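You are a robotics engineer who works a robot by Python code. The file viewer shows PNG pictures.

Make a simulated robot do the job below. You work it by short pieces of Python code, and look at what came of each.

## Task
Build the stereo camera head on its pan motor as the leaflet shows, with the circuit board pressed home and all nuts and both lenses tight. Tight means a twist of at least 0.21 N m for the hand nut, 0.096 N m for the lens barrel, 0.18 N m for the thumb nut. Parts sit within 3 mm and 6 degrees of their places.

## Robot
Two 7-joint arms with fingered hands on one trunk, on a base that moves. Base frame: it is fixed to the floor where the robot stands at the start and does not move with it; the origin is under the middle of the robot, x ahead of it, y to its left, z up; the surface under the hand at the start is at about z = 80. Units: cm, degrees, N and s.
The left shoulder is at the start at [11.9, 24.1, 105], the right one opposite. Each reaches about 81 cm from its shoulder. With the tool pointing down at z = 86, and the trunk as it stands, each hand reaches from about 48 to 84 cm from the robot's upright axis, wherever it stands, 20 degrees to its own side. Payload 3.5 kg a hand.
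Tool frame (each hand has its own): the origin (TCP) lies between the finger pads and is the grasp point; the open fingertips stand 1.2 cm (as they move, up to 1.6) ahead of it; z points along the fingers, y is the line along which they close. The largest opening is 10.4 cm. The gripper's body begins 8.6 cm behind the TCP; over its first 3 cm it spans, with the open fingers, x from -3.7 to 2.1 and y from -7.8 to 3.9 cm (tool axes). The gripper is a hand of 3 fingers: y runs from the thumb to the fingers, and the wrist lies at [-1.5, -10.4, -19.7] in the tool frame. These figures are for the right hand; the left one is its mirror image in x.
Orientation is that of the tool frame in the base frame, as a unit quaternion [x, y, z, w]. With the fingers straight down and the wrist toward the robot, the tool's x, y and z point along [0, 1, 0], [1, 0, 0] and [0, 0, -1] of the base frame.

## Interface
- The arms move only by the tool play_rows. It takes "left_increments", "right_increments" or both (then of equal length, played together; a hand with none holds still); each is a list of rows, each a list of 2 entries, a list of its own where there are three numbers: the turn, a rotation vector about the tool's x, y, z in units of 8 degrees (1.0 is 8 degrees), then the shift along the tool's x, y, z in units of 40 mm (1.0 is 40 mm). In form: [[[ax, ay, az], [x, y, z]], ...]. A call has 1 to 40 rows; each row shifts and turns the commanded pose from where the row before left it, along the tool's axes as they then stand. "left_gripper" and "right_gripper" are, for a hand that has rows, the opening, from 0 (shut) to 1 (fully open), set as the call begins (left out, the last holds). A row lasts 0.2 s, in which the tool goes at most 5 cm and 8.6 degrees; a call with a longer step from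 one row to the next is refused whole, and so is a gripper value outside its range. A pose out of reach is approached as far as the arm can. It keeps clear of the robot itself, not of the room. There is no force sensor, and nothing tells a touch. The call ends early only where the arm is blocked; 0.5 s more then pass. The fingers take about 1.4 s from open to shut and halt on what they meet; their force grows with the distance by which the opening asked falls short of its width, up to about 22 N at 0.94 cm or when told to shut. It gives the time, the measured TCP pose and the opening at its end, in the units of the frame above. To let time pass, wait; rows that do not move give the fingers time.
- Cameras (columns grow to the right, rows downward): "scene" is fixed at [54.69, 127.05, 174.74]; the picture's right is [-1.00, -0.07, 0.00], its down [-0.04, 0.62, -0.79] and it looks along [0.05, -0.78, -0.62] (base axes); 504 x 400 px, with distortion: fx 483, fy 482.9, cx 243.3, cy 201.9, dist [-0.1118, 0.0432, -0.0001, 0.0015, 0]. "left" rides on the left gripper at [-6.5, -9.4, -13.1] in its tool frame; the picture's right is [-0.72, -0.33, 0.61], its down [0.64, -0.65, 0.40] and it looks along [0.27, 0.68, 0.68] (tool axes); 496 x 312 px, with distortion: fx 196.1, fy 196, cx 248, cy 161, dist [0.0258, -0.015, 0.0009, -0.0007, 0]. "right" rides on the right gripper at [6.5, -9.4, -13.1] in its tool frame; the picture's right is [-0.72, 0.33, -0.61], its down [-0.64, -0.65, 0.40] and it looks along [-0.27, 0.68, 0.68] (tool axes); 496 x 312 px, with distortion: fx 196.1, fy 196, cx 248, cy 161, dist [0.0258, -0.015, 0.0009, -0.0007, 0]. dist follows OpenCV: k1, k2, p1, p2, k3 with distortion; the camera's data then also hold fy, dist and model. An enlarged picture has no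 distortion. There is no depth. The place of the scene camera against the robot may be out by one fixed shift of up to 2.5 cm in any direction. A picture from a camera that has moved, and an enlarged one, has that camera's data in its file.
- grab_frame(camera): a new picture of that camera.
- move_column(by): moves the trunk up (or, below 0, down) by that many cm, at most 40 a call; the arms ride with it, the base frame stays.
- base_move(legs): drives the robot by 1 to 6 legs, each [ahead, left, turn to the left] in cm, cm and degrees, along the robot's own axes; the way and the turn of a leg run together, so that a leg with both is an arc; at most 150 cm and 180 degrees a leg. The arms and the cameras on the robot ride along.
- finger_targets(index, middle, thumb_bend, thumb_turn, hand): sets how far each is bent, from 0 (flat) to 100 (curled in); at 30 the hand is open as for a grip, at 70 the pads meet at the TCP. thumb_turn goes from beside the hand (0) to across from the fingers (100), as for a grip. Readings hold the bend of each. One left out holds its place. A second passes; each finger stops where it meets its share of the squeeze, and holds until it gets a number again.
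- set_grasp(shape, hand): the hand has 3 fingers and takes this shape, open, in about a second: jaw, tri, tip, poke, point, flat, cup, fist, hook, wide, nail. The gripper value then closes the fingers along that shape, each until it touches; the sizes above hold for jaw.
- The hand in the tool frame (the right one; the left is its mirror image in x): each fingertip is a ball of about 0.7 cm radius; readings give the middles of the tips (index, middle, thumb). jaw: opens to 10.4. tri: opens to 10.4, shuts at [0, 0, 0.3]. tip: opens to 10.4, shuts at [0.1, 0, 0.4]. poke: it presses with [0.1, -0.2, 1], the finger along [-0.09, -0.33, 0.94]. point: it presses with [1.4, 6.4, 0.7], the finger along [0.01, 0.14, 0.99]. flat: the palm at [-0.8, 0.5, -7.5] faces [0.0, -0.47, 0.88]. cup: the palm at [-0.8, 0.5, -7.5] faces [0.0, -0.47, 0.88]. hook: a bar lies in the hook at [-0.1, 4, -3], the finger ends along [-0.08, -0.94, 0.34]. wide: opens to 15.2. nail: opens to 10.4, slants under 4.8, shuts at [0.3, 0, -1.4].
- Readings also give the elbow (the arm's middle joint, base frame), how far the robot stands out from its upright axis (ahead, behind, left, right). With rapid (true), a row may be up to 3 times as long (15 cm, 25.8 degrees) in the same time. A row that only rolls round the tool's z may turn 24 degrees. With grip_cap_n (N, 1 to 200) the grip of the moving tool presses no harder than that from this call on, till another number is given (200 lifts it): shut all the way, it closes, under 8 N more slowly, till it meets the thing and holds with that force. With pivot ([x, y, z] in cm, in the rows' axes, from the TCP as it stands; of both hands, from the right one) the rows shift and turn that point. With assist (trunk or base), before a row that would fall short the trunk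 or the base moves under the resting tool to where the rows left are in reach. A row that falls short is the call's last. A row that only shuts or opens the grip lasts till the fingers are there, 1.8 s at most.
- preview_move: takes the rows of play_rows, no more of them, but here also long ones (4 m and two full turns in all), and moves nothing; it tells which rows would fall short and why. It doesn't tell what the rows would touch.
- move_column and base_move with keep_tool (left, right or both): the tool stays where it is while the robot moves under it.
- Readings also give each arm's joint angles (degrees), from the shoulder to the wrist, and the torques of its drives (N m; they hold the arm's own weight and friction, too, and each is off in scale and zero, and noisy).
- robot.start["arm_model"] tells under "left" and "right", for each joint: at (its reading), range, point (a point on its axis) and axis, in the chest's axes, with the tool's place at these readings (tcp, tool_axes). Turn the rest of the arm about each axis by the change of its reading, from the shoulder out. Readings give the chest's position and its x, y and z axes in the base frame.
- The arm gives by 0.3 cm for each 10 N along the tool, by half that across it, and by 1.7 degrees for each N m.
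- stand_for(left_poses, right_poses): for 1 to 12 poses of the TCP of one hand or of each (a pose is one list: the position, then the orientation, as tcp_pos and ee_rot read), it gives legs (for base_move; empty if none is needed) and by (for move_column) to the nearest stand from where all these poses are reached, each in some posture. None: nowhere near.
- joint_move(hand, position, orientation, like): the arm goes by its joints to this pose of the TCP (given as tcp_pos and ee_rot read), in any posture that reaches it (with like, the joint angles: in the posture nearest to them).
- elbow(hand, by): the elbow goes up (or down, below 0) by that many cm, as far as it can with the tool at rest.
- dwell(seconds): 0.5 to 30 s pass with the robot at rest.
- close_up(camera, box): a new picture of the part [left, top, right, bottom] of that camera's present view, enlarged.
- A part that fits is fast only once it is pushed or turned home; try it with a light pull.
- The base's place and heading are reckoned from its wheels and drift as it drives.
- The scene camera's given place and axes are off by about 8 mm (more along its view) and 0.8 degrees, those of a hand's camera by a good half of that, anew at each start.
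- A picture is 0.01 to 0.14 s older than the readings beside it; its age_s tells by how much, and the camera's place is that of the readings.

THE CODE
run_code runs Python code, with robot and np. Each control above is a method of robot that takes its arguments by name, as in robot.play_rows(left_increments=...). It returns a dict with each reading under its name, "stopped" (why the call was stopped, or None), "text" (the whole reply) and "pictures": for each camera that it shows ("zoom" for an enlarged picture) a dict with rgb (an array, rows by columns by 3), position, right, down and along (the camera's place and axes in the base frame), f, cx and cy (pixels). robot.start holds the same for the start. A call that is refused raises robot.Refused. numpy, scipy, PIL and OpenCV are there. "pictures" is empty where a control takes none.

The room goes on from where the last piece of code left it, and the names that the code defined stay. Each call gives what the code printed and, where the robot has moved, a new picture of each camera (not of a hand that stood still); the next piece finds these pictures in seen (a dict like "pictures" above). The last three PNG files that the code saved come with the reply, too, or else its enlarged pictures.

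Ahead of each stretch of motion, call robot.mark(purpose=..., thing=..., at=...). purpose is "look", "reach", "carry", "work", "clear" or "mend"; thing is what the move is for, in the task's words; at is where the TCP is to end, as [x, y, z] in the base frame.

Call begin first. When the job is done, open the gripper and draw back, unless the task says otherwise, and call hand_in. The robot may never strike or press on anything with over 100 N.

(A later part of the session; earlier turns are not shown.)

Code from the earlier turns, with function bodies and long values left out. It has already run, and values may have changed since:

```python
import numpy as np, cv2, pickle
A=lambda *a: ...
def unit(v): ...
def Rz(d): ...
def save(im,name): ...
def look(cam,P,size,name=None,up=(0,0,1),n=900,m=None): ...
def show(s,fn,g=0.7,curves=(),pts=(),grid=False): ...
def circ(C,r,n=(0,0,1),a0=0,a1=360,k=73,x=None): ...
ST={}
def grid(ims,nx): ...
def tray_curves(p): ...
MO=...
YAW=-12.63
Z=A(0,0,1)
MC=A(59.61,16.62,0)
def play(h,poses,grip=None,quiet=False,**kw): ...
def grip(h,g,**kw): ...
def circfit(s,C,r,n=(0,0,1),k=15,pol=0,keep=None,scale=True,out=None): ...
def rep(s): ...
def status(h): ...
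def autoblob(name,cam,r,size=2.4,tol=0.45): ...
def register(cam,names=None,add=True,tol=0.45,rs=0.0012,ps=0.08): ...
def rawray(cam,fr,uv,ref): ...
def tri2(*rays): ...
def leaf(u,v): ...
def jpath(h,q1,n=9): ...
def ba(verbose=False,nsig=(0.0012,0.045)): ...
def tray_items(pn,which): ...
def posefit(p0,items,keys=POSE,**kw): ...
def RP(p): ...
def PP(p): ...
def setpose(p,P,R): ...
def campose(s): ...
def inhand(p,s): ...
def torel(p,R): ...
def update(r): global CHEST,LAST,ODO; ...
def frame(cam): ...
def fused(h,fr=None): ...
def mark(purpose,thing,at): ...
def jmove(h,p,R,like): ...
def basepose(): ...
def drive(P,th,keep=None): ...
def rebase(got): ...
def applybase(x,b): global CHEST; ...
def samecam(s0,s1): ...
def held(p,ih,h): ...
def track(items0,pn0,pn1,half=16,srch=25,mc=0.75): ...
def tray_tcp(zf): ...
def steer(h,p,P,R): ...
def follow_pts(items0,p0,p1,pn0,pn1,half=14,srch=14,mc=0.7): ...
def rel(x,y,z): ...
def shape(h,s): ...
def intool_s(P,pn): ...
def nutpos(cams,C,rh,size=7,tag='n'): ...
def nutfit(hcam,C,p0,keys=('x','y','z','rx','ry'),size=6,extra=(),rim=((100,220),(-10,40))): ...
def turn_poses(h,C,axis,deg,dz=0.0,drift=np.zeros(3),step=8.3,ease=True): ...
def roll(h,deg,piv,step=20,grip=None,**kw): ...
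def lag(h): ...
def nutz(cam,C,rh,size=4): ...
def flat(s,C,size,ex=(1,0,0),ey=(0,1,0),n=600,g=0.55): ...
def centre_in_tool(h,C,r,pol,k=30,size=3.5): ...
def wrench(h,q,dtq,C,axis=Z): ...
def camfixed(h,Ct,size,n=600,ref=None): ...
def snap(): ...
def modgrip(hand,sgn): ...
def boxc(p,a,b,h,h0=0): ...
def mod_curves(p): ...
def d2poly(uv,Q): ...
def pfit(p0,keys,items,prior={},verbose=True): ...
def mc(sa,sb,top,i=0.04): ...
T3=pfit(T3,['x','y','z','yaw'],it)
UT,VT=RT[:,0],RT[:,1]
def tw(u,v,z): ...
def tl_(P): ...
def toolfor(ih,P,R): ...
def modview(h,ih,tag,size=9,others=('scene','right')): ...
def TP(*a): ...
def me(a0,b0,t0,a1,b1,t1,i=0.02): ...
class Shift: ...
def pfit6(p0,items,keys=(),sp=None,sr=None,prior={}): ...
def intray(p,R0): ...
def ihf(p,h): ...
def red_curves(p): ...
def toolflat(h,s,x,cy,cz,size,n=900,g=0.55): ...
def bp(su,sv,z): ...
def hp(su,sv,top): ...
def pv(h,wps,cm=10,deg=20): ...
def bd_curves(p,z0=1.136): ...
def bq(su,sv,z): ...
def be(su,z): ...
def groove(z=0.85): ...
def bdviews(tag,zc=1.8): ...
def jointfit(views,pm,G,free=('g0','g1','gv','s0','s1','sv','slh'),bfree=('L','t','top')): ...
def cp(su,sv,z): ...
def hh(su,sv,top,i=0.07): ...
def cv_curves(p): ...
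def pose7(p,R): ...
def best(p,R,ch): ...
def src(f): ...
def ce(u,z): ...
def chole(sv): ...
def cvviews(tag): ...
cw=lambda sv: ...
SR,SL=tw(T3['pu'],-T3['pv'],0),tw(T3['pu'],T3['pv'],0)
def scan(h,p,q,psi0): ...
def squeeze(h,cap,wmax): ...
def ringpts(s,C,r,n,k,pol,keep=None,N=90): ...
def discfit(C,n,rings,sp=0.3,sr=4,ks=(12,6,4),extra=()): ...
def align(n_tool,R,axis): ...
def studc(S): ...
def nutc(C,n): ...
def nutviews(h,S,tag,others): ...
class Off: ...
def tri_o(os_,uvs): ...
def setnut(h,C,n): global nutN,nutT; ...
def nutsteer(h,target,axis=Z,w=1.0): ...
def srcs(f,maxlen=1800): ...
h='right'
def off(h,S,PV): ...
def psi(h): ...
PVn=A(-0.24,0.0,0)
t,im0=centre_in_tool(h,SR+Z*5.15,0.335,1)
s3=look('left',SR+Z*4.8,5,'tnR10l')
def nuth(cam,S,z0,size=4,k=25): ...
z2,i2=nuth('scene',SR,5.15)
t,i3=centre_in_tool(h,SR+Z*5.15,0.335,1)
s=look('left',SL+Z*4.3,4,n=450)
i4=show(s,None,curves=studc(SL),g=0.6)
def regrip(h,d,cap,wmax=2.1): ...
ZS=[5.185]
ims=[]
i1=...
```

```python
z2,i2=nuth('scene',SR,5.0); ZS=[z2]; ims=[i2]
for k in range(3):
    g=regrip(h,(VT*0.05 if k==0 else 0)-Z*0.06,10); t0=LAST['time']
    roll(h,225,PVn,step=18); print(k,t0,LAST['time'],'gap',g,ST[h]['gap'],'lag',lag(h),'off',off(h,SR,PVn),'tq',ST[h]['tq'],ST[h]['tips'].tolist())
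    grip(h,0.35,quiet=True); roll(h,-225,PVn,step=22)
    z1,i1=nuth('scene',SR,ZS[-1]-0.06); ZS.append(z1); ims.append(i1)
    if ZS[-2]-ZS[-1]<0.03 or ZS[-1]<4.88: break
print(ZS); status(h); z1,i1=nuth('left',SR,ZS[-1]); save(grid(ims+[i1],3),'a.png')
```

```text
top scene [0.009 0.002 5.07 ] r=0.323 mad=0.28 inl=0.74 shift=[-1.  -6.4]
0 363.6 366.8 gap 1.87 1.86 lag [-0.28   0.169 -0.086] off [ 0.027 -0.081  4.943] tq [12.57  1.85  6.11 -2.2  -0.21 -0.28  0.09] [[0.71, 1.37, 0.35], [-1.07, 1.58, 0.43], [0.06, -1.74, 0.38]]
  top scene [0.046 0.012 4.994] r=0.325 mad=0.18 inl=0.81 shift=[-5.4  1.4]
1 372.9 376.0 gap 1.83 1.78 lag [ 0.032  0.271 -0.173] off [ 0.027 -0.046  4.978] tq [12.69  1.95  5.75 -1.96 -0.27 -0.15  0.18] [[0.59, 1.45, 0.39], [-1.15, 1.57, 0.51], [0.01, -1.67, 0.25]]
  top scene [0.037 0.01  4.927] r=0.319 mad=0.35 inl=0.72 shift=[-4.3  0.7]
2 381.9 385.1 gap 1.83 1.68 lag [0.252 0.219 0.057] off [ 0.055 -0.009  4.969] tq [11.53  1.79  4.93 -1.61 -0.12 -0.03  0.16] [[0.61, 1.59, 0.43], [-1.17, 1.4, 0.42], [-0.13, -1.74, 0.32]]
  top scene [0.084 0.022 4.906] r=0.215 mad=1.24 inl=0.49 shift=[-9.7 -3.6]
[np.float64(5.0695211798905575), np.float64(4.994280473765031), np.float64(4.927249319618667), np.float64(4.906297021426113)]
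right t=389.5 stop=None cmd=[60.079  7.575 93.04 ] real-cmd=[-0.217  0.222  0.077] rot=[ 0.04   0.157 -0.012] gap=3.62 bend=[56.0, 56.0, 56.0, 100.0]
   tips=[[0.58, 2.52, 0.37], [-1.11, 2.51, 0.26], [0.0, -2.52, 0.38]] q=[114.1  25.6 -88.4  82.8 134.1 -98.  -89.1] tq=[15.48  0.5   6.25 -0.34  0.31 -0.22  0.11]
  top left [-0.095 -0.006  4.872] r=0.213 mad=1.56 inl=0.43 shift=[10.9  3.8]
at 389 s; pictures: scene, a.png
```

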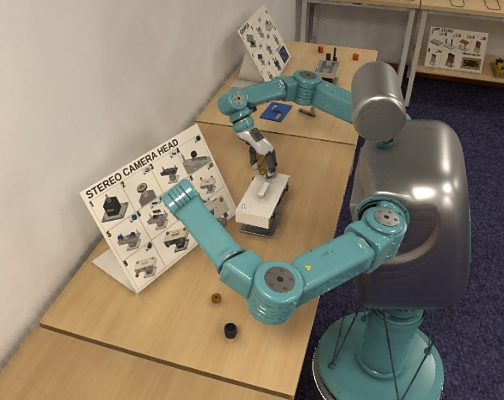

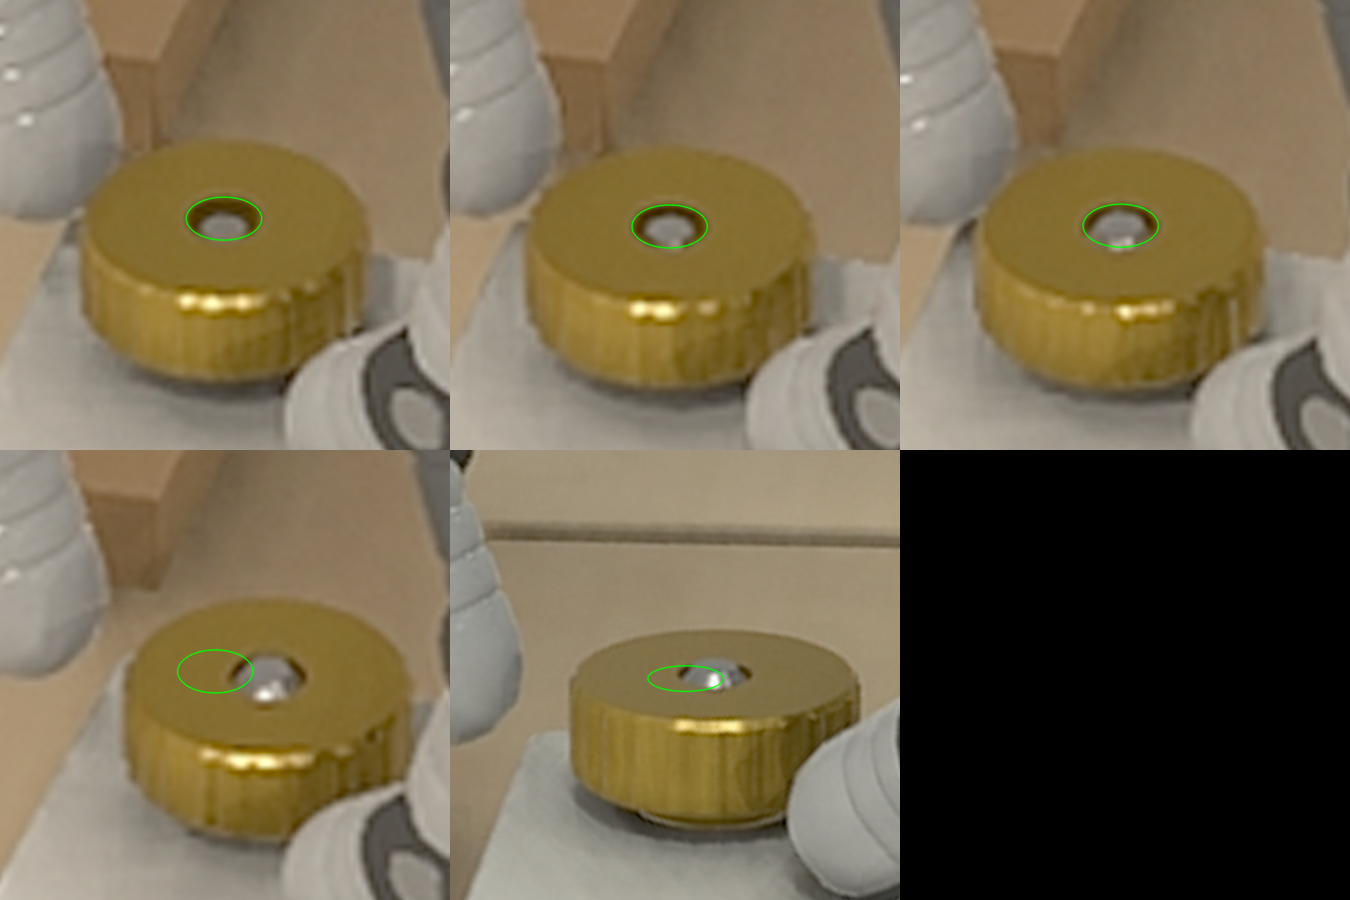

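```python
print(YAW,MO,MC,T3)
for f in (cv_curves,tray_curves,register): srcs(f)
ims=[]
for cam,S,z in (('scene',SL,4.3),('left',SL,4.3),('scene',SR,4.3),('left',SR,4.3),('right',SR,4.3),('right',SL,4.3)):
    s=look(cam,S+Z*z,5,n=450); ims.append(show(s,None,curves=studc(S),g=0.6))
save(grid(ims,3),'a.png')
s=look('scene',PP(T3)+Z*1,26); show(s,'b.png',g=0.6)
s=look('right',SR+Z*4,7); show(s,'c.png',g=0.6)
```

```text
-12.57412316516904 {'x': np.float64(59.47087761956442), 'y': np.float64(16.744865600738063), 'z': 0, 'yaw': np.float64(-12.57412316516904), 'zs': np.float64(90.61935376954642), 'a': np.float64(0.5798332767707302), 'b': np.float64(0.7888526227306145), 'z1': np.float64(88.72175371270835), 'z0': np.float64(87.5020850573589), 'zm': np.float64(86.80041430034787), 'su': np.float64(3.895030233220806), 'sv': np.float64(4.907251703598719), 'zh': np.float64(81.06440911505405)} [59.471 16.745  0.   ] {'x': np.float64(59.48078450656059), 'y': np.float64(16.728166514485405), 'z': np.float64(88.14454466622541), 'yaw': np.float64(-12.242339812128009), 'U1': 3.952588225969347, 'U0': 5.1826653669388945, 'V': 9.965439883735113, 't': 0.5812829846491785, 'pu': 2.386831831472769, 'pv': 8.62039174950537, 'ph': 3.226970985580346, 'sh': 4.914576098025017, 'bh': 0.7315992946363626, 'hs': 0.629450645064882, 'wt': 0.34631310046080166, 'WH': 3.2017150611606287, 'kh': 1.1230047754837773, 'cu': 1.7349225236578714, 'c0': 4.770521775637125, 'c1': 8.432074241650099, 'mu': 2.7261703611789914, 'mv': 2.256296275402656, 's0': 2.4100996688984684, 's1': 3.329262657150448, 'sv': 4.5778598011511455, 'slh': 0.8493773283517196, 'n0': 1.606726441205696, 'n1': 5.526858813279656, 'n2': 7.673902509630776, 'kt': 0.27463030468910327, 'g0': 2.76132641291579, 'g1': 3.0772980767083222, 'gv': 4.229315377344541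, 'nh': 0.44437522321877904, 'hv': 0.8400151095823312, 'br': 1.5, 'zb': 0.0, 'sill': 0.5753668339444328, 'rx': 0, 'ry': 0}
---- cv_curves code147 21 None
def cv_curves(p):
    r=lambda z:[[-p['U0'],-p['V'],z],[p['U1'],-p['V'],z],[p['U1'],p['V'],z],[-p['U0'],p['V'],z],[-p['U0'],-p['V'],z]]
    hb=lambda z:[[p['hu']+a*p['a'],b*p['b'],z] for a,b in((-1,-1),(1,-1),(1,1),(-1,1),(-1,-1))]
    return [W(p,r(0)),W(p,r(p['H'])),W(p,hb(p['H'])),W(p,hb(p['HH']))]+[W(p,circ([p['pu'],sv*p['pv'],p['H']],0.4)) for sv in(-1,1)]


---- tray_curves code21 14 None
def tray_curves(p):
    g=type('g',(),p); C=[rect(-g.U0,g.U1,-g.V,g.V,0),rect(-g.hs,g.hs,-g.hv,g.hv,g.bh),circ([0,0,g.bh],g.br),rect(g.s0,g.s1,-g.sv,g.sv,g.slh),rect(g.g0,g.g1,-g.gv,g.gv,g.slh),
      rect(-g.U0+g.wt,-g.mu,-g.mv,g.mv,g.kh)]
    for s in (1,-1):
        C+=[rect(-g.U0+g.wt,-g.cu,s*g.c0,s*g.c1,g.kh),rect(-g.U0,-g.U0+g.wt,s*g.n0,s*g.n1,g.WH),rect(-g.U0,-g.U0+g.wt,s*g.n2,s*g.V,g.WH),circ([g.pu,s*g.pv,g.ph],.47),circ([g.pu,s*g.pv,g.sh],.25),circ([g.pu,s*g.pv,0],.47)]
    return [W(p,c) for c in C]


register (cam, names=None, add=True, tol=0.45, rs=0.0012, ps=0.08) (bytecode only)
at 389 s; pictures: a.png, b.png, c.png
```

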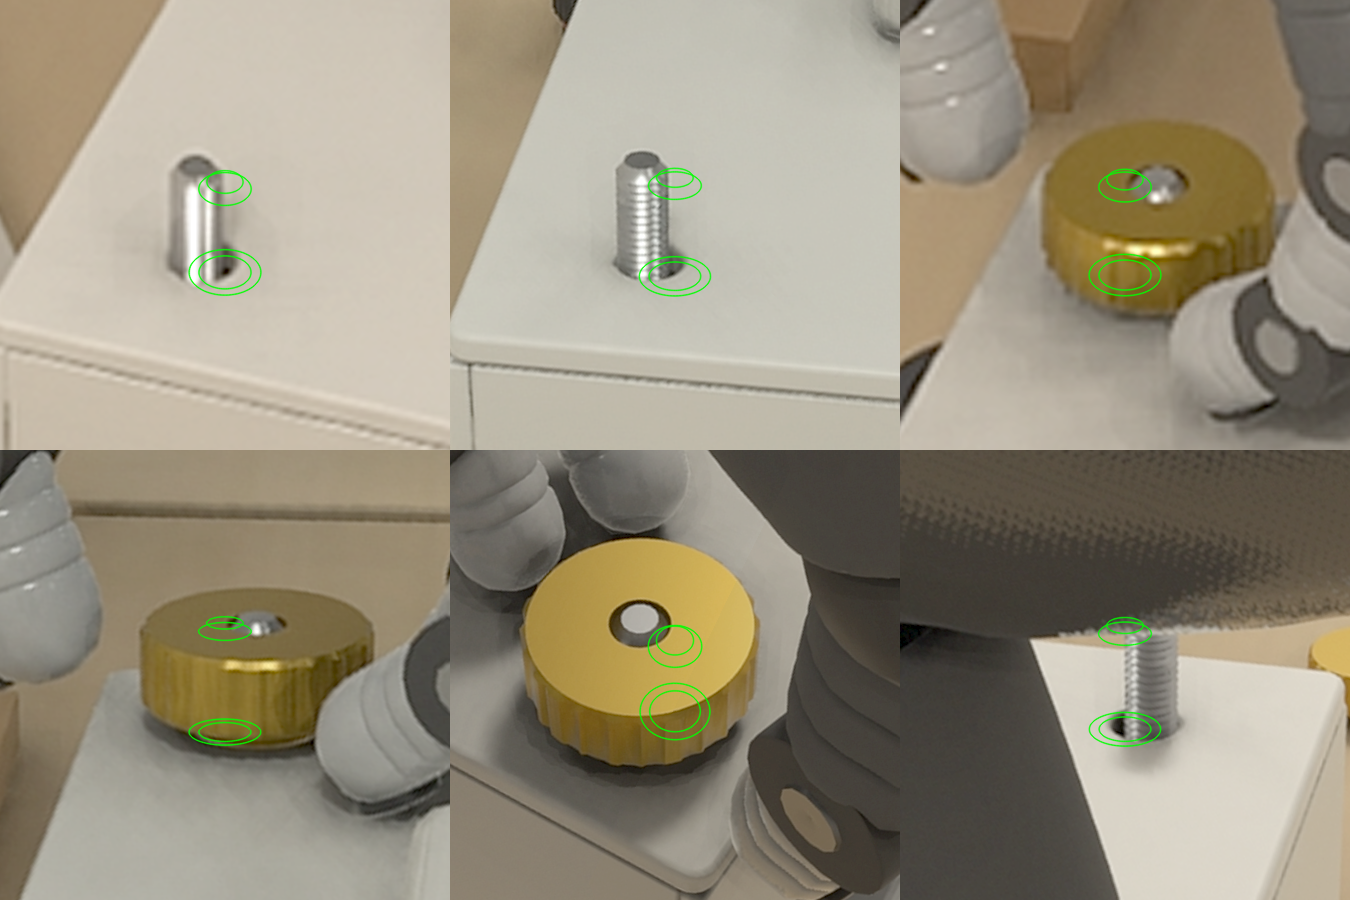

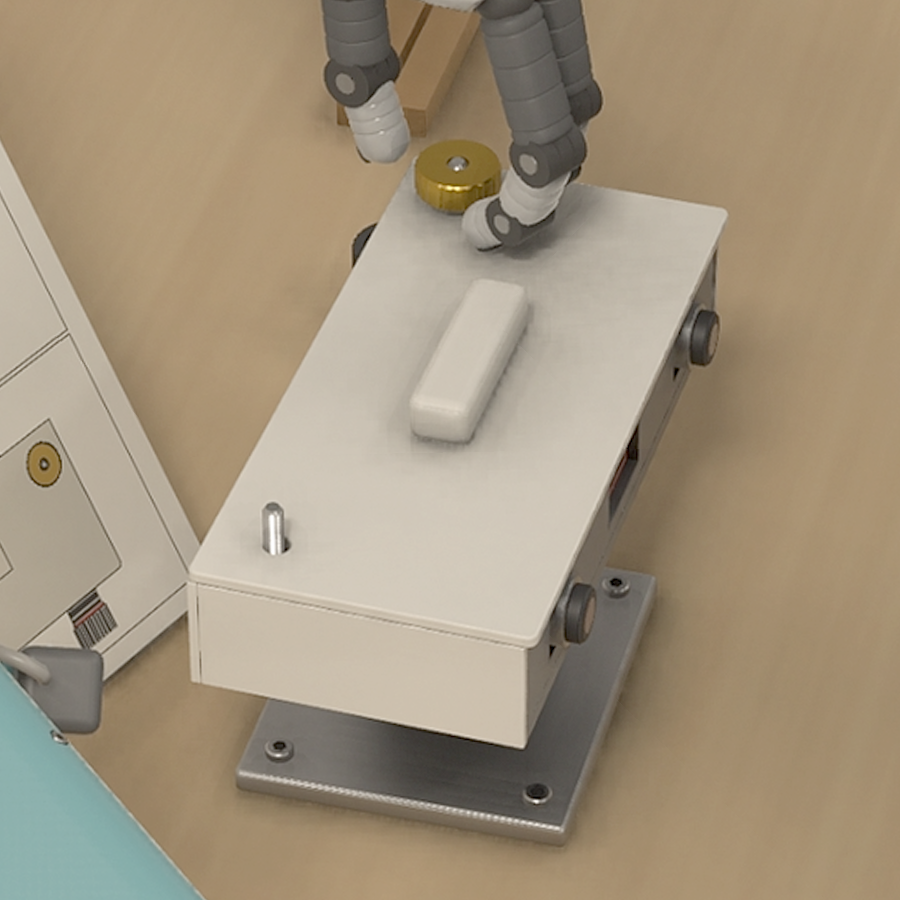

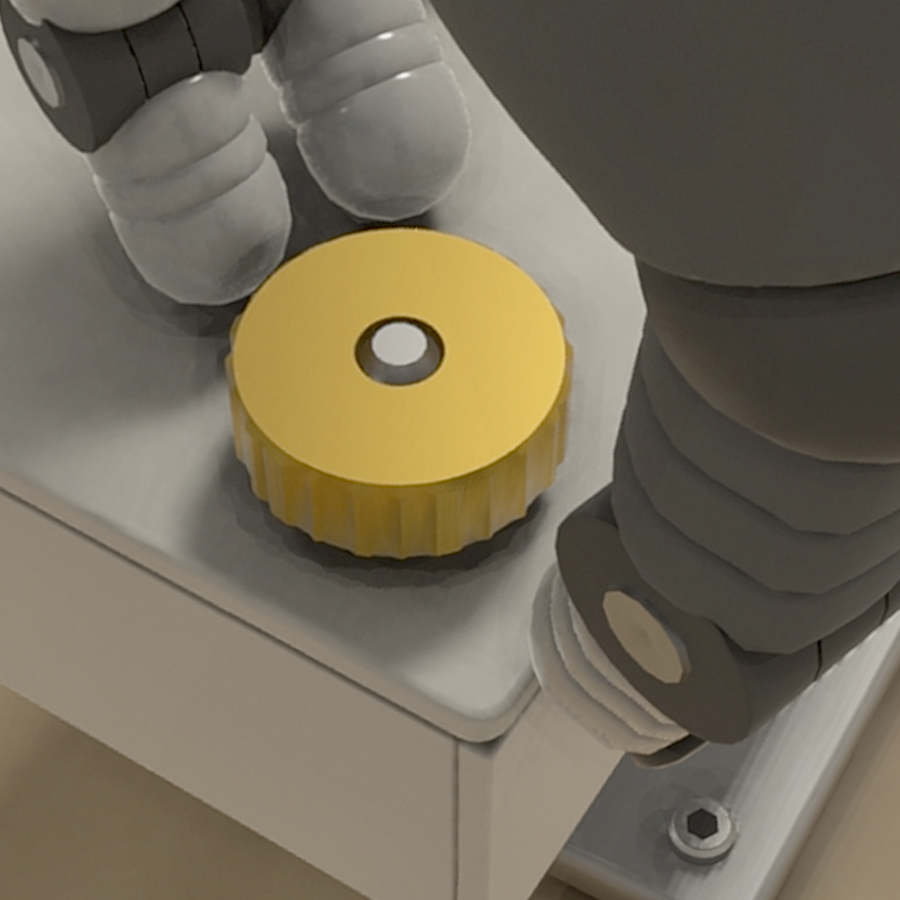

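```python
def studfit(cam,S,z,r=0.2,pol=-1,size=3,k=60):
    s=look(cam,S+Z*z,size,n=450); uv=circfit(s,S+Z*z,r,k=k,pol=pol); X=s.onz(uv,S[2]+z); return X,s
dS=-UT*0.36-VT*0.10
p,R=ST[h]['p'].copy(),ST[h]['R'].copy()
print(off(h,SR,PVn))
mark('work','thumb nut',p+Z*0.13)
d1=-UT*0.33-VT*0.12+Z*0.14
play(h,[(p+Z*0.14,R),(p+0.5*(d1+Z*0.14),R),(p+d1,R)],quiet=True); tq0=ST[h]['tq'].copy(); status(h); print(off(h,SR,PVn))
squeeze(h,10,2.0)
p,R=ST[h]['p'].copy(),ST[h]['R'].copy(); C=p+R@PVn
play(h,turn_poses(h,C,-Z,75,drift=UT*0.35+VT*0.10)); print(off(h,SR,PVn),lag(h))
ims=[]
for cam,S,z in (('scene',SL,4.3),('left',SL,4.3),('left',SR,4.3),('right',SR,4.3)):
    s=look(cam,S+Z*z,5,n=450); ims.append(show(s,None,curves=studc(S),g=0.6))
save(grid(ims,2),'a.png')
```

```text
[-0.008  0.185  4.969]
right t=390.3 stop=None cmd=[59.731  7.528 93.18 ] real-cmd=[-0.23   0.194  0.028] rot=[-0.317  0.184 -0.158] gap=3.6 bend=[56.0, 56.0, 56.0, 100.0]
   tips=[[0.49, 2.42, 0.42], [-1.11, 2.51, 0.26], [0.0, -2.52, 0.38]] q=[114.3  26.2 -88.2  84.1 134.1 -97.8 -88.1] tq=[15.05  1.01  7.43 -0.18  0.55 -0.02  0.09]
[-0.345  0.035  5.058]
right t=391.9 stop=None cmd=[59.731  7.528 93.18 ] real-cmd=[-0.261  0.165 -0.009] rot=[-0.302  0.24  -0.101] gap=1.76 bend=[63.0, 64.0, 63.0, 100.0]
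   tips=[[0.58, 1.61, 0.45], [-1.06, 1.48, 0.42], [0.04, -1.86, 0.37]] q=[114.2  26.2 -88.2  84.1 134.1 -97.9 -88.2] tq=[15.08  0.87  7.54 -0.22  0.52  0.07  0.02]
right t=394.5 stop=None cmd=[60.031  7.837 93.18 ] real-cmd=[-0.306  0.029 -0.113] rot=[-0.083  0.204 -0.067] gap=1.72 bend=[65.0, 66.0, 62.0, 100.0]
   tips=[[0.75, 1.37, 0.38], [-1.13, 1.32, 0.31], [0.13, -1.88, 0.33]] q=[ 128.7   47.5 -100.8  116.6  113.9  -52.6  -11.6] tq=[13.79 -0.84  9.21 -1.69 -0.03  1.77  0.1 ]
[-0.035 -0.042  4.919] [0.161 0.149 0.07 ]
at 394 s; pictures: scene, right, a.png
```

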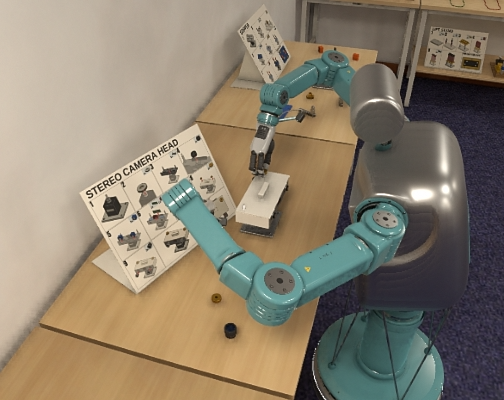

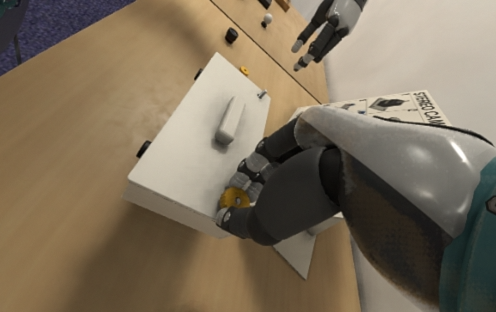

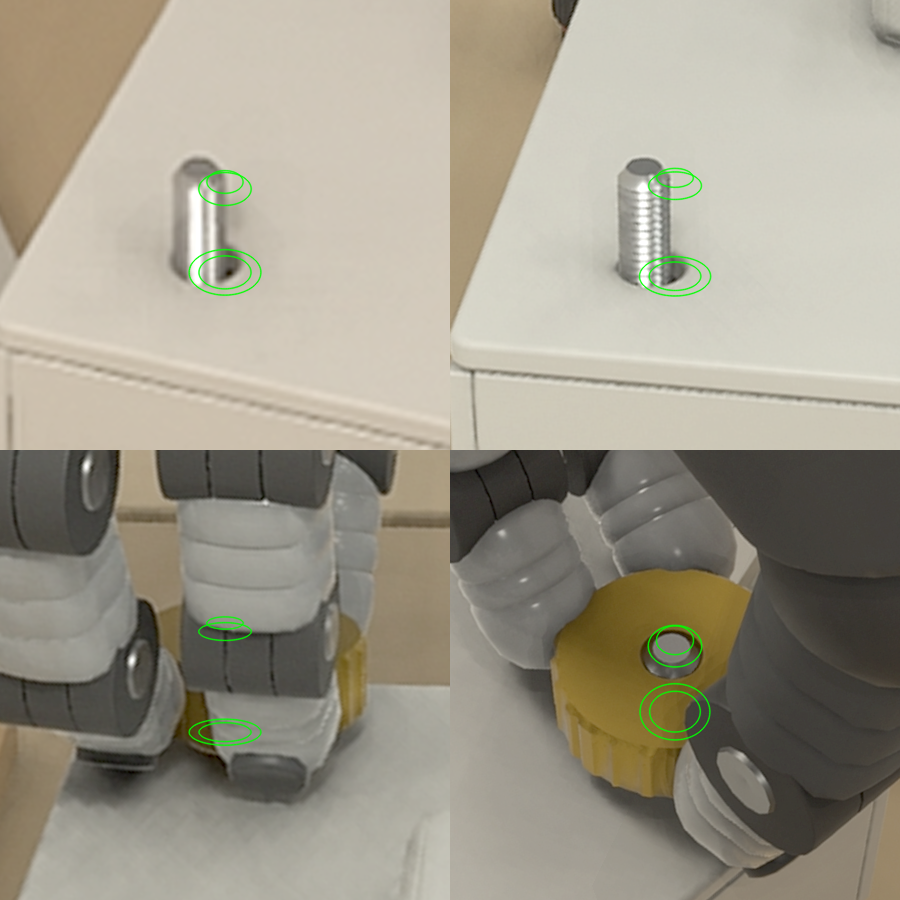

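```python
T3old=dict(T3)
T3['yaw']=T3old['yaw']-2.15
RT=RP(T3); UT=RT[:,0].copy(); VT=RT[:,1].copy()
print(tw(2.387,-8.62,0),tw(2.387,8.62,0),SR,SL)
D=Rz(-2.15); SR=PP(T3)+D@(SR-PP(T3)); SL=PP(T3)+D@(SL-PP(T3)); print(SR,SL)
p,R=ST[h]['p'].copy(),ST[h]['R'].copy(); C=p+R@PVn
mark('work','thumb nut',p)
play(h,turn_poses(h,C,-Z,60,drift=-UT*0.33-VT*0.05+Z*0.07)); print(off(h,SR,PVn),lag(h))
ims=[]
for cam,S,z in (('scene',SL,4.3),('left',SL,4.3),('left',SR,4.3),('right',SR,4.3)):
    s=look(cam,S+Z*z,5,n=450); ims.append(show(s,None,curves=studc(S),g=0.6))
save(grid(ims,2),'a.png')
```

```text
[59.65   7.785 88.145] [63.935 24.484 88.145] [59.985  7.798 88.145] [63.641 24.646 88.145]
[59.65   7.785 88.145] [63.935 24.485 88.145]
right t=396.6 stop=None cmd=[59.896  8.008 93.25 ] real-cmd=[-0.133  0.017 -0.095] rot=[ 0.261 -0.128 -0.085] gap=1.8 bend=[64.0, 64.0, 63.0, 100.0]
   tips=[[0.67, 1.49, 0.44], [-1.21, 1.41, 0.48], [-0.01, -1.69, 0.31]] q=[ 144.4   38.6 -110.8  133.3   76.4  -64.    83.6] tq=[12.25 -0.8   7.9  -1.19 -0.18  0.37  0.2 ]
[0.129 0.034 5.006] [-0.151  0.249  0.082]
at 397 s; pictures: scene, right, a.png
```

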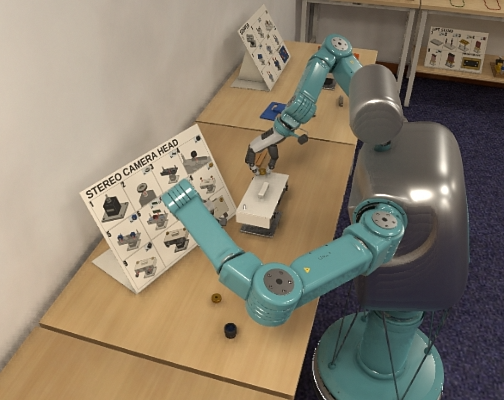

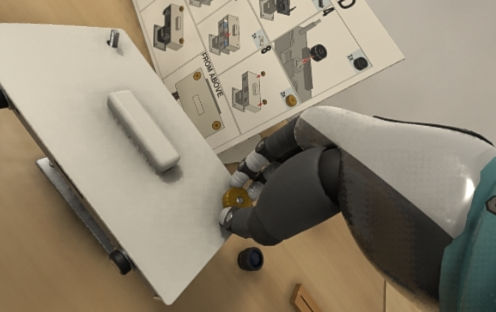

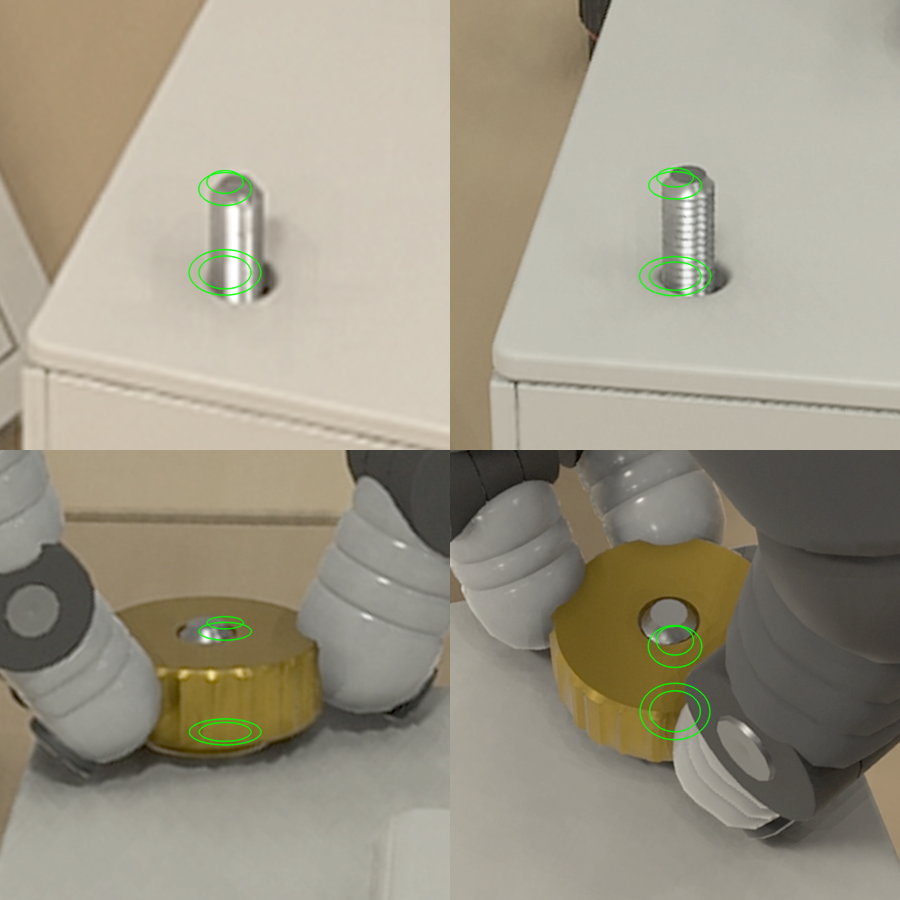

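```python
def setyaw(y):
    global RT,UT,VT,SR,SL
    T3['yaw']=y; RT=RP(T3); UT=RT[:,0].copy(); VT=RT[:,1].copy(); SR=tw(2.387,-8.62,0); SL=tw(2.387,8.62,0)
setyaw(-13.5)
ims=[]
def snapn(h,S,cam):
    print(LAST['time'],'psi %.0f'%psi(h),'lag',lag(h),'off',off(h,S,PVn),'gap',ST[h]['gap'],'tq',ST[h]['tq'],ST[h]['tips'].tolist())
    ims.append(show(camfixed(h,(-0.2,0,0.4),5,n=450),None,g=.5)); ims.append(show(look(cam,S+Z*4.3,5,n=450),None,g=.6))
for k in range(2):
    roll(h,45,PVn,step=12); snapn(h,SR,'left')
    if lag(h)[2]<-0.55 or ST[h]['tq'][6]>0.35: break
save(grid(ims,2),'a.png')
```

```text
397.9 psi -40 lag [ 0.213 -0.055  0.079] off [-0.017 -0.026  4.958] gap 1.87 tq [11.86  0.89  7.42 -2.04 -0.25 -0.03  0.23] [[0.63, 1.59, 0.4], [-1.06, 1.58, 0.3], [-0.01, -1.69, 0.31]]
399.4 psi -85 lag [-0.048  0.622  0.016] off [0.184 0.137 5.073] gap 1.55 tq [12.32  1.3   5.75 -0.48  1.24 -0.76 -0.1 ] [[0.62, 1.31, 0.46], [-1.08, 1.65, 0.48], [0.36, -1.64, 0.34]]
at 399 s; pictures: scene, right, a.png
```

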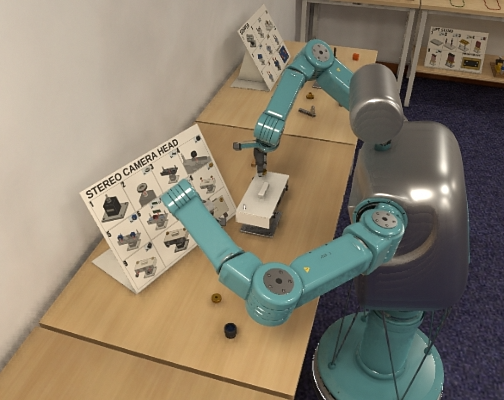

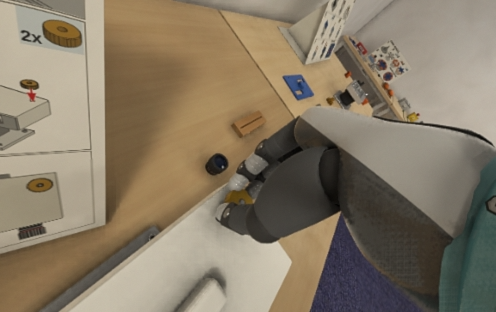

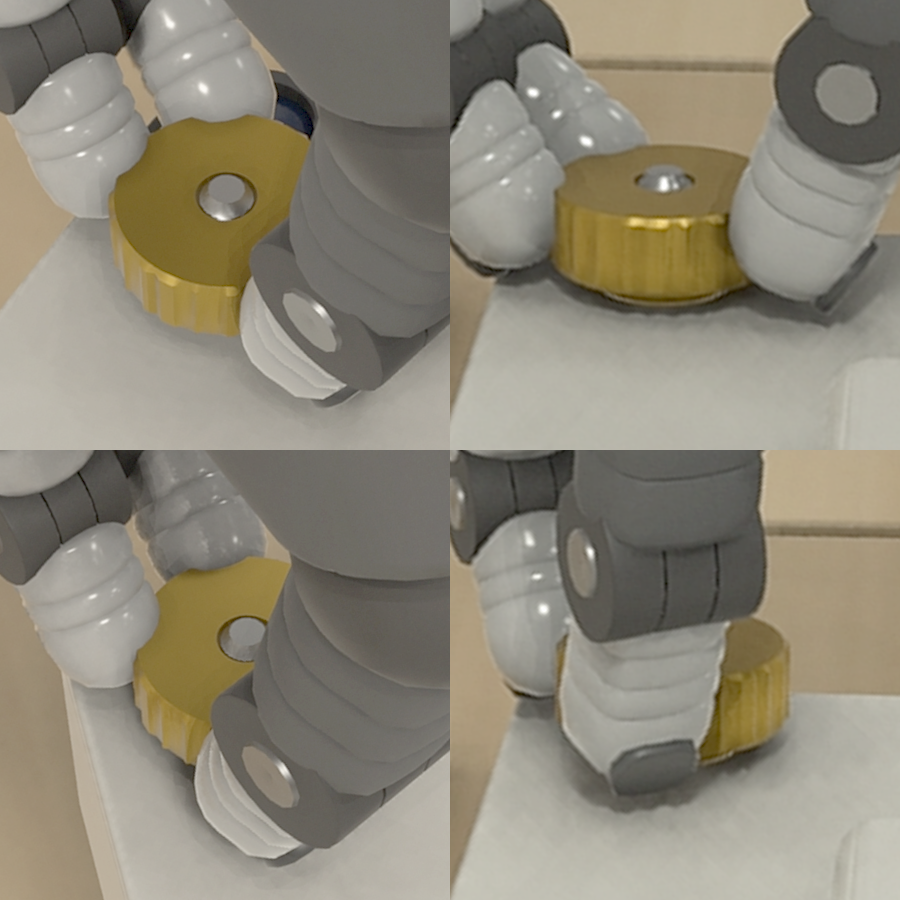

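```python
qq=ST[h]['q'].copy(); tq1=ST[h]['tq'].copy(); l1=lag(h)
grip(h,0.35); print(wrench(h,qq,tq1-ST[h]['tq'],SR+Z*4.5),l1-lag(h),off(h,SR,PVn))
roll(h,-105,PVn,step=20); status(h); print(off(h,SR,PVn))
ims=[]
for cam,S,z in (('scene',SL,4.3),('left',SL,4.3),('scene',SR,4.3),('left',SR,4.3)):
    s=look(cam,S+Z*z,5,n=450); ims.append(show(s,None,curves=studc(S),g=0.6))
ims.append(show(camfixed(h,(-0.2,0,0.4),5,n=450),None,g=.5))
t,i3=centre_in_tool(h,SR+Z*4.77,1.17,0,size=4.5); ims.append(i3)
save(grid(ims,3),'a.png'); show(look('left',SR+Z*4.0,3.5),'b.png',g=0.5)
```

```text
right t=400.9 stop=None cmd=[60.156  7.79  93.246] real-cmd=[-0.142  0.127 -0.065] rot=[-0.04  -0.052 -0.087] gap=3.74 bend=[56.0, 56.0, 55.0, 100.0]
   tips=[[0.52, 2.49, 0.34], [-1.1, 2.42, 0.44], [-0.04, -2.61, 0.35]] q=[ 144.4    7.6 -113.8  104.9  110.3 -100.1  156.7] tq=[12.68  2.86  5.21 -1.82 -0.13 -0.45  0.04]
(array([-6.1,  1.5,  0.9]), -0.12, 0.08) [-0.004  0.573 -0.071] [-0.04   0.101  5.037]
right t=402.7 stop=None cmd=[59.834  7.994 93.25 ] real-cmd=[-0.187  0.019  0.058] rot=[-0.071  0.028  0.154] gap=3.7 bend=[56.0, 56.0, 55.0, 100.0]
   tips=[[0.52, 2.49, 0.34], [-1.1, 2.42, 0.44], [-0.04, -2.61, 0.35]] q=[ 141.7   43.7 -109.6  131.6   80.1  -56.4   62.6] tq=[10.49 -0.4   6.7  -1.66 -0.16  0.35  0.06]
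[-0.057 -0.015  5.16 ]
  in tool [-0.398  0.211  0.388] r=1.232 mad=0.39 inl=0.82 shift=[  2.5 -15.8]
at 403 s; pictures: scene, right, a.png, b.png
```

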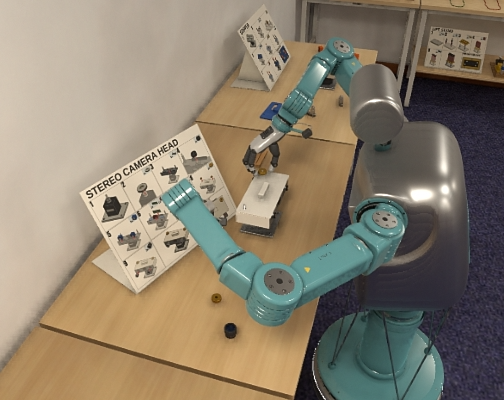

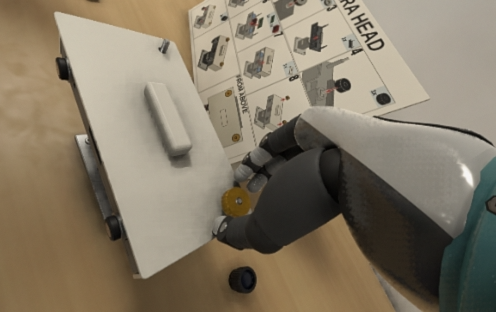

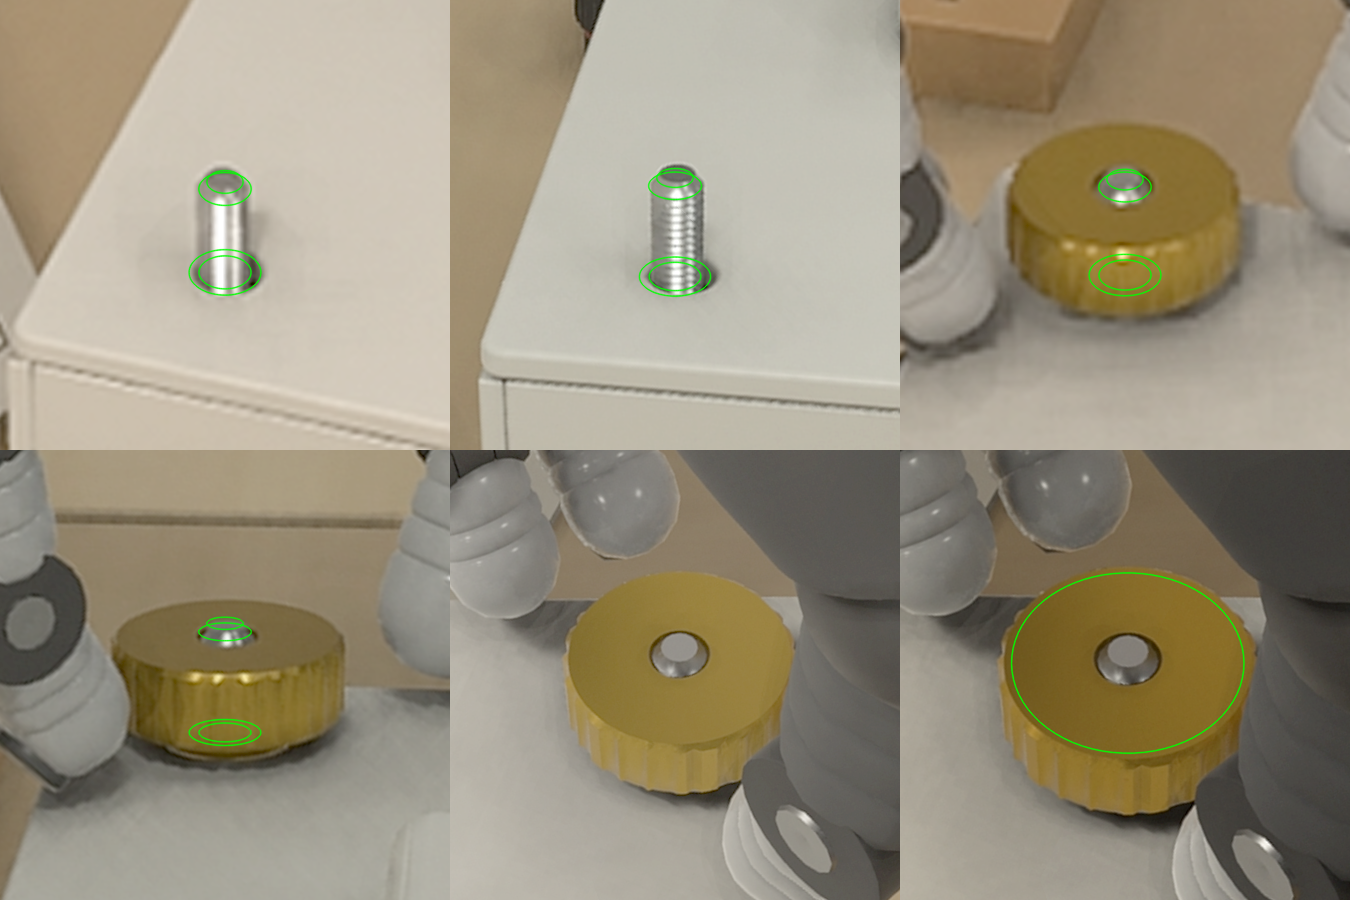

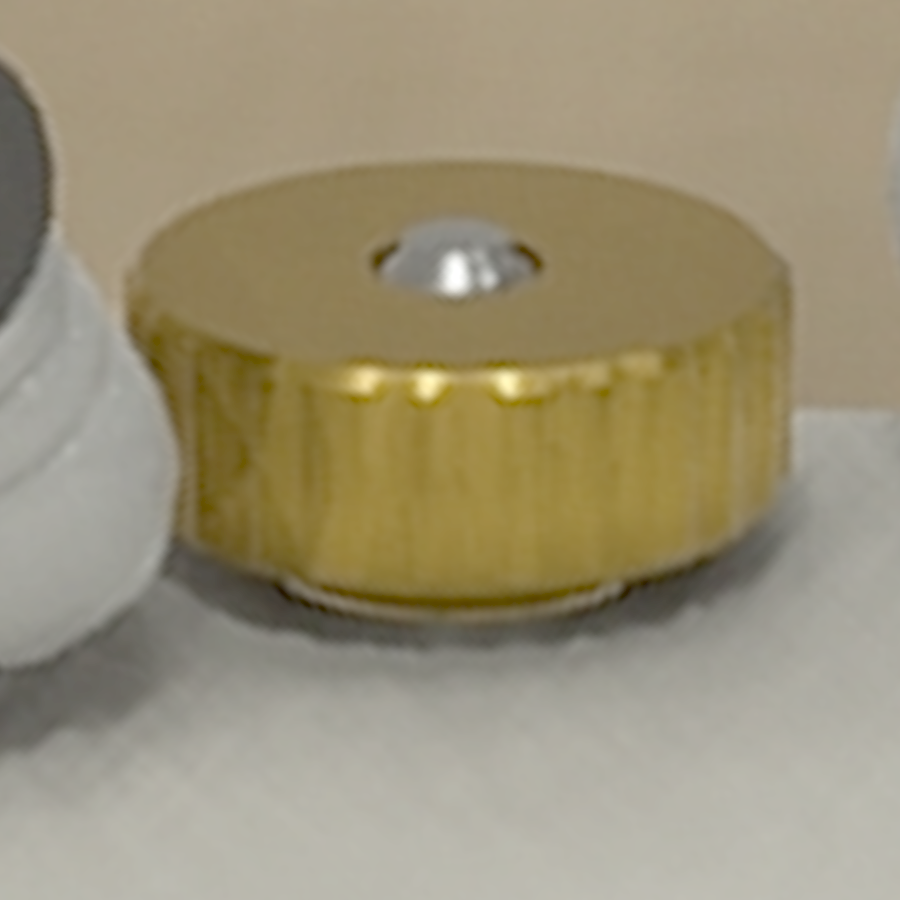

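```python
p,R=ST[h]['p'].copy(),ST[h]['R'].copy()
p2=p+R@A(-0.22,0.12,0)-Z*0.15
mark('work','thumb nut',p2)
play(h,[(0.5*(p+p2),R),(p2,R)]); tq0=ST[h]['tq'].copy(); l0=lag(h); print(off(h,SR,PVn))
t,i3=centre_in_tool(h,SR+Z*4.77,1.23,0,size=4.5)
squeeze(h,200,2.0)
PVt=A(-0.12,0.05,0); ims=[]; rms=[]
def snapt(h,S,cam,sg=1):
    ims.append(show(camfixed(h,(-0.15*sg,0,0.3),4.2,n=450),None,g=.5)); rms.append(show(look(cam,S+Z*4.3,4.5,n=450),None,g=.5))
    w=wrench(h,ST[h]['q'],ST[h]['tq']-tq0,S+Z*4.5); print('psi %.0f'%psi(h),'wrench',w,'lag',lag(h)-l0,'gap',ST[h]['gap'],'tips',ST[h]['tips'].tolist(),'tq7',ST[h]['tq'][6]); return w
snapt(h,SR,'left')
for k in range(3):
    roll(h,8,PVt,step=4); w=snapt(h,SR,'left')
    if w[1]<-0.38 or abs(ST[h]['tips'][2][0])>0.7 or ST[h]['gap']<1.1: break
save(grid(ims+rms,len(ims)),'a.png')
```

```text
right t=403.4 stop=None cmd=[60.022  7.829 93.097] real-cmd=[-0.25   0.083  0.03 ] rot=[ 0.022  0.134 -0.041] gap=3.7 bend=[56.0, 56.0, 55.0, 100.0]
   tips=[[0.52, 2.49, 0.34], [-1.1, 2.42, 0.44], [-0.04, -2.61, 0.35]] q=[ 141.4   43.9 -109.7  131.6   79.7  -56.3   62.7] tq=[10.67 -0.33  6.39 -1.31 -0.26  0.29  0.11]
[ 0.087 -0.085  4.979]
  in tool [-0.285  0.192  0.209] r=1.228 mad=0.45 inl=0.81 shift=[  1.8 -20.9]
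right t=405.1 stop=None cmd=[60.022  7.829 93.097] real-cmd=[-0.266  0.141 -0.024] rot=[ 0.03   0.177 -0.112] gap=1.74 bend=[65.0, 65.0, 62.0, 100.0]
   tips=[[0.57, 1.37, 0.3], [-1.1, 1.46, 0.29], [0.11, -1.76, 0.32]] q=[ 141.3   43.8 -109.7  131.6   79.7  -56.3   62.9] tq=[11.66 -0.45  6.76 -1.95 -0.33  0.05 -0.05]
psi 20 wrench (array([-0.6, -1.9,  2.3]), 0.13, 0.08) lag [0.036 0.022 0.072] gap 1.74 tips [[0.57, 1.37, 0.3], [-1.1, 1.46, 0.29], [0.11, -1.76, 0.32]] tq7 -0.05
psi 12 wrench (array([-0.2, -3.6,  2. ]), -0.07, 0.08) lag [-0.025  0.123 -0.161] gap 1.61 tips [[0.52, 1.32, 0.3], [-1.15, 1.51, 0.36], [-0.11, -1.68, 0.29]] tq7 0.04
psi 4 wrench (array([ 1.3, -3.3,  2.3]), -0.15, 0.08) lag [-0.029 -0.078 -0.102] gap 1.61 tips [[0.74, 1.16, 0.34], [-1.15, 1.51, 0.36], [-0.37, -1.68, 0.2]] tq7 0.13
psi -4 wrench (array([ 0.7, -3.9,  4.1]), -0.25, 0.08) lag [-0.106  0.005 -0.183] gap 1.56 tips [[0.75, 1.19, 0.21], [-1.15, 1.51, 0.36], [-0.37, -1.68, 0.2]] tq7 0.2
at 408 s; pictures: scene, right, a.png
```

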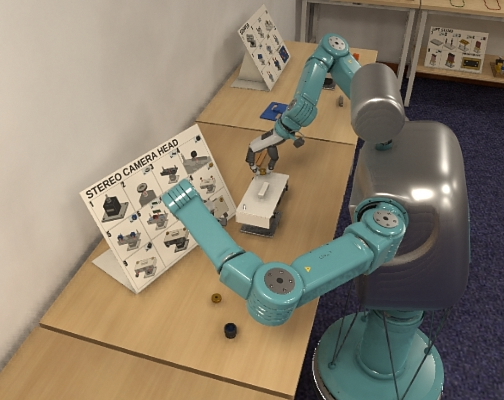

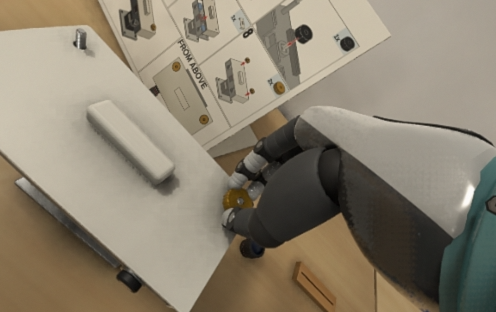

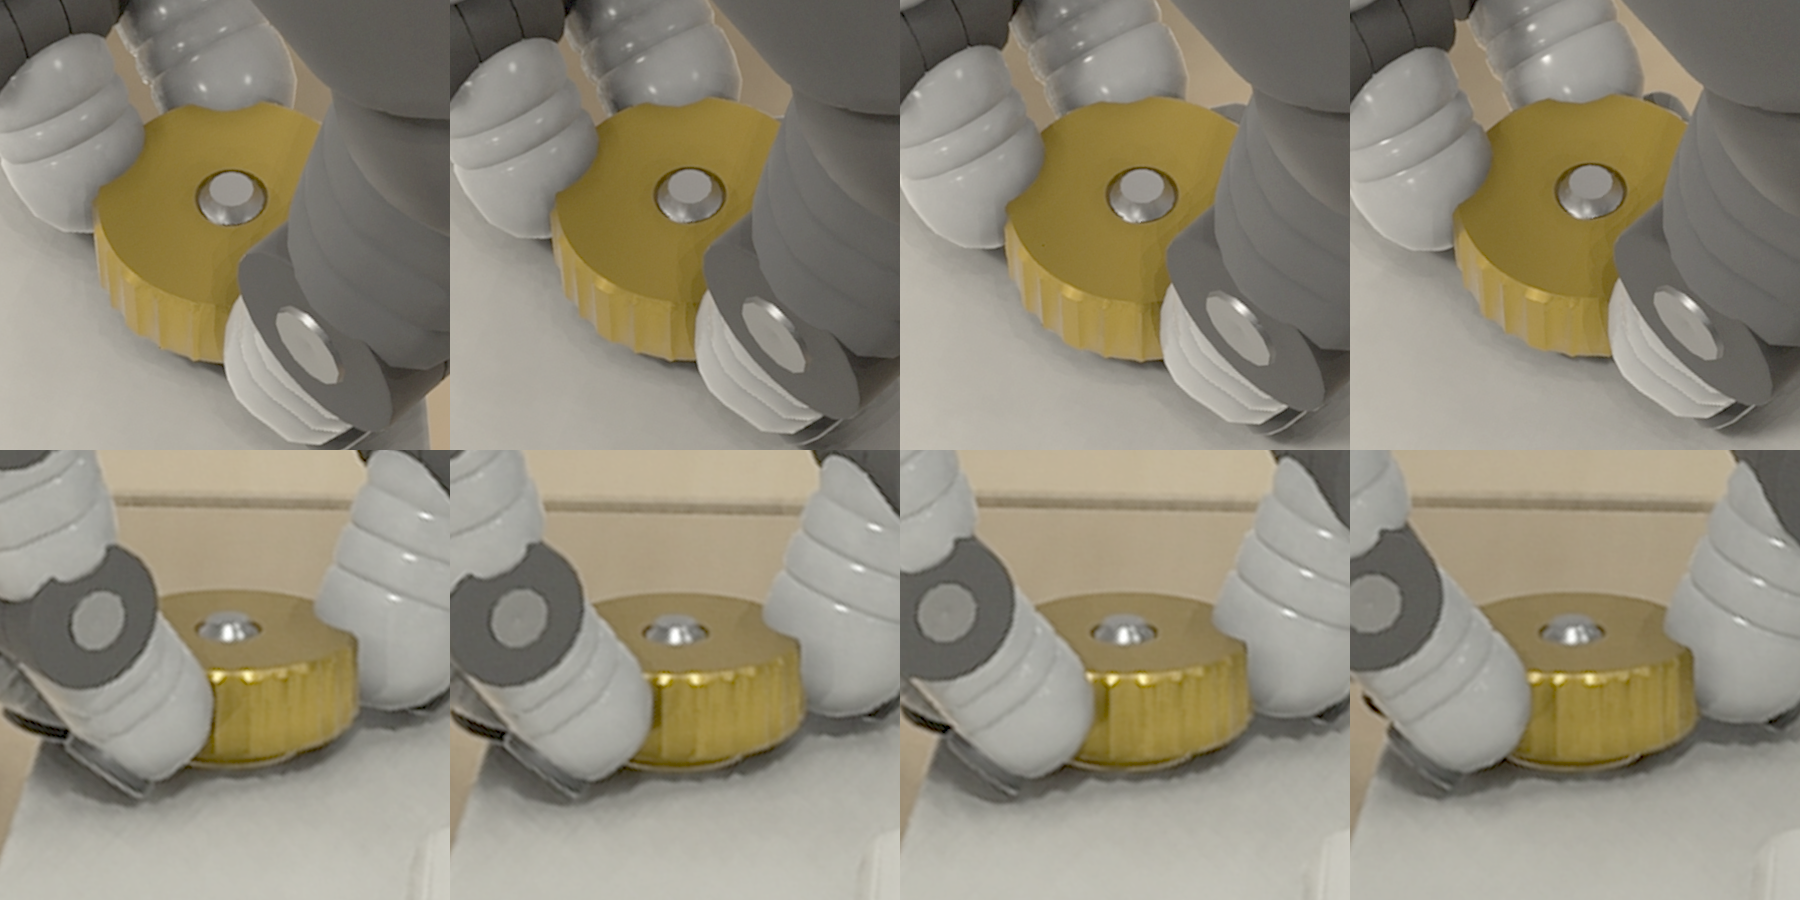

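```python
ims=ims[-1:]; rms=rms[-1:]
for k in range(3):
    roll(h,8,PVt,step=4); w=snapt(h,SR,'left')
    if (w[1]<-0.40 and (lag(h)-l0)[2]<-0.55) or abs(ST[h]['tips'][2][0])>0.85 or ST[h]['gap']<1.1: break
save(grid(ims+rms,len(ims)),'a.png')
```

```text
psi -12 wrench (array([ 0.6, -5.9,  2.7]), -0.3, 0.08) lag [-0.401 -0.221 -0.442] gap 1.56 tips [[0.74, 1.24, 0.35], [-1.15, 1.51, 0.36], [-0.06, -1.64, 0.15]] tq7 0.17
psi -20 wrench (array([ 0. , -4.7,  1.6]), -0.26, 0.08) lag [-0.382 -0.127 -0.61 ] gap 1.56 tips [[0.74, 1.24, 0.35], [-1.25, 1.56, 0.43], [-0.06, -1.64, 0.15]] tq7 0.18
psi -28 wrench (array([ 0.5, -4.9,  1.8]), -0.27, 0.08) lag [-0.284  0.086 -0.582] gap 1.55 tips [[0.74, 1.24, 0.35], [-1.25, 1.56, 0.43], [-0.09, -1.72, 0.29]] tq7 0.21
at 410 s; pictures: scene, right, a.png
```

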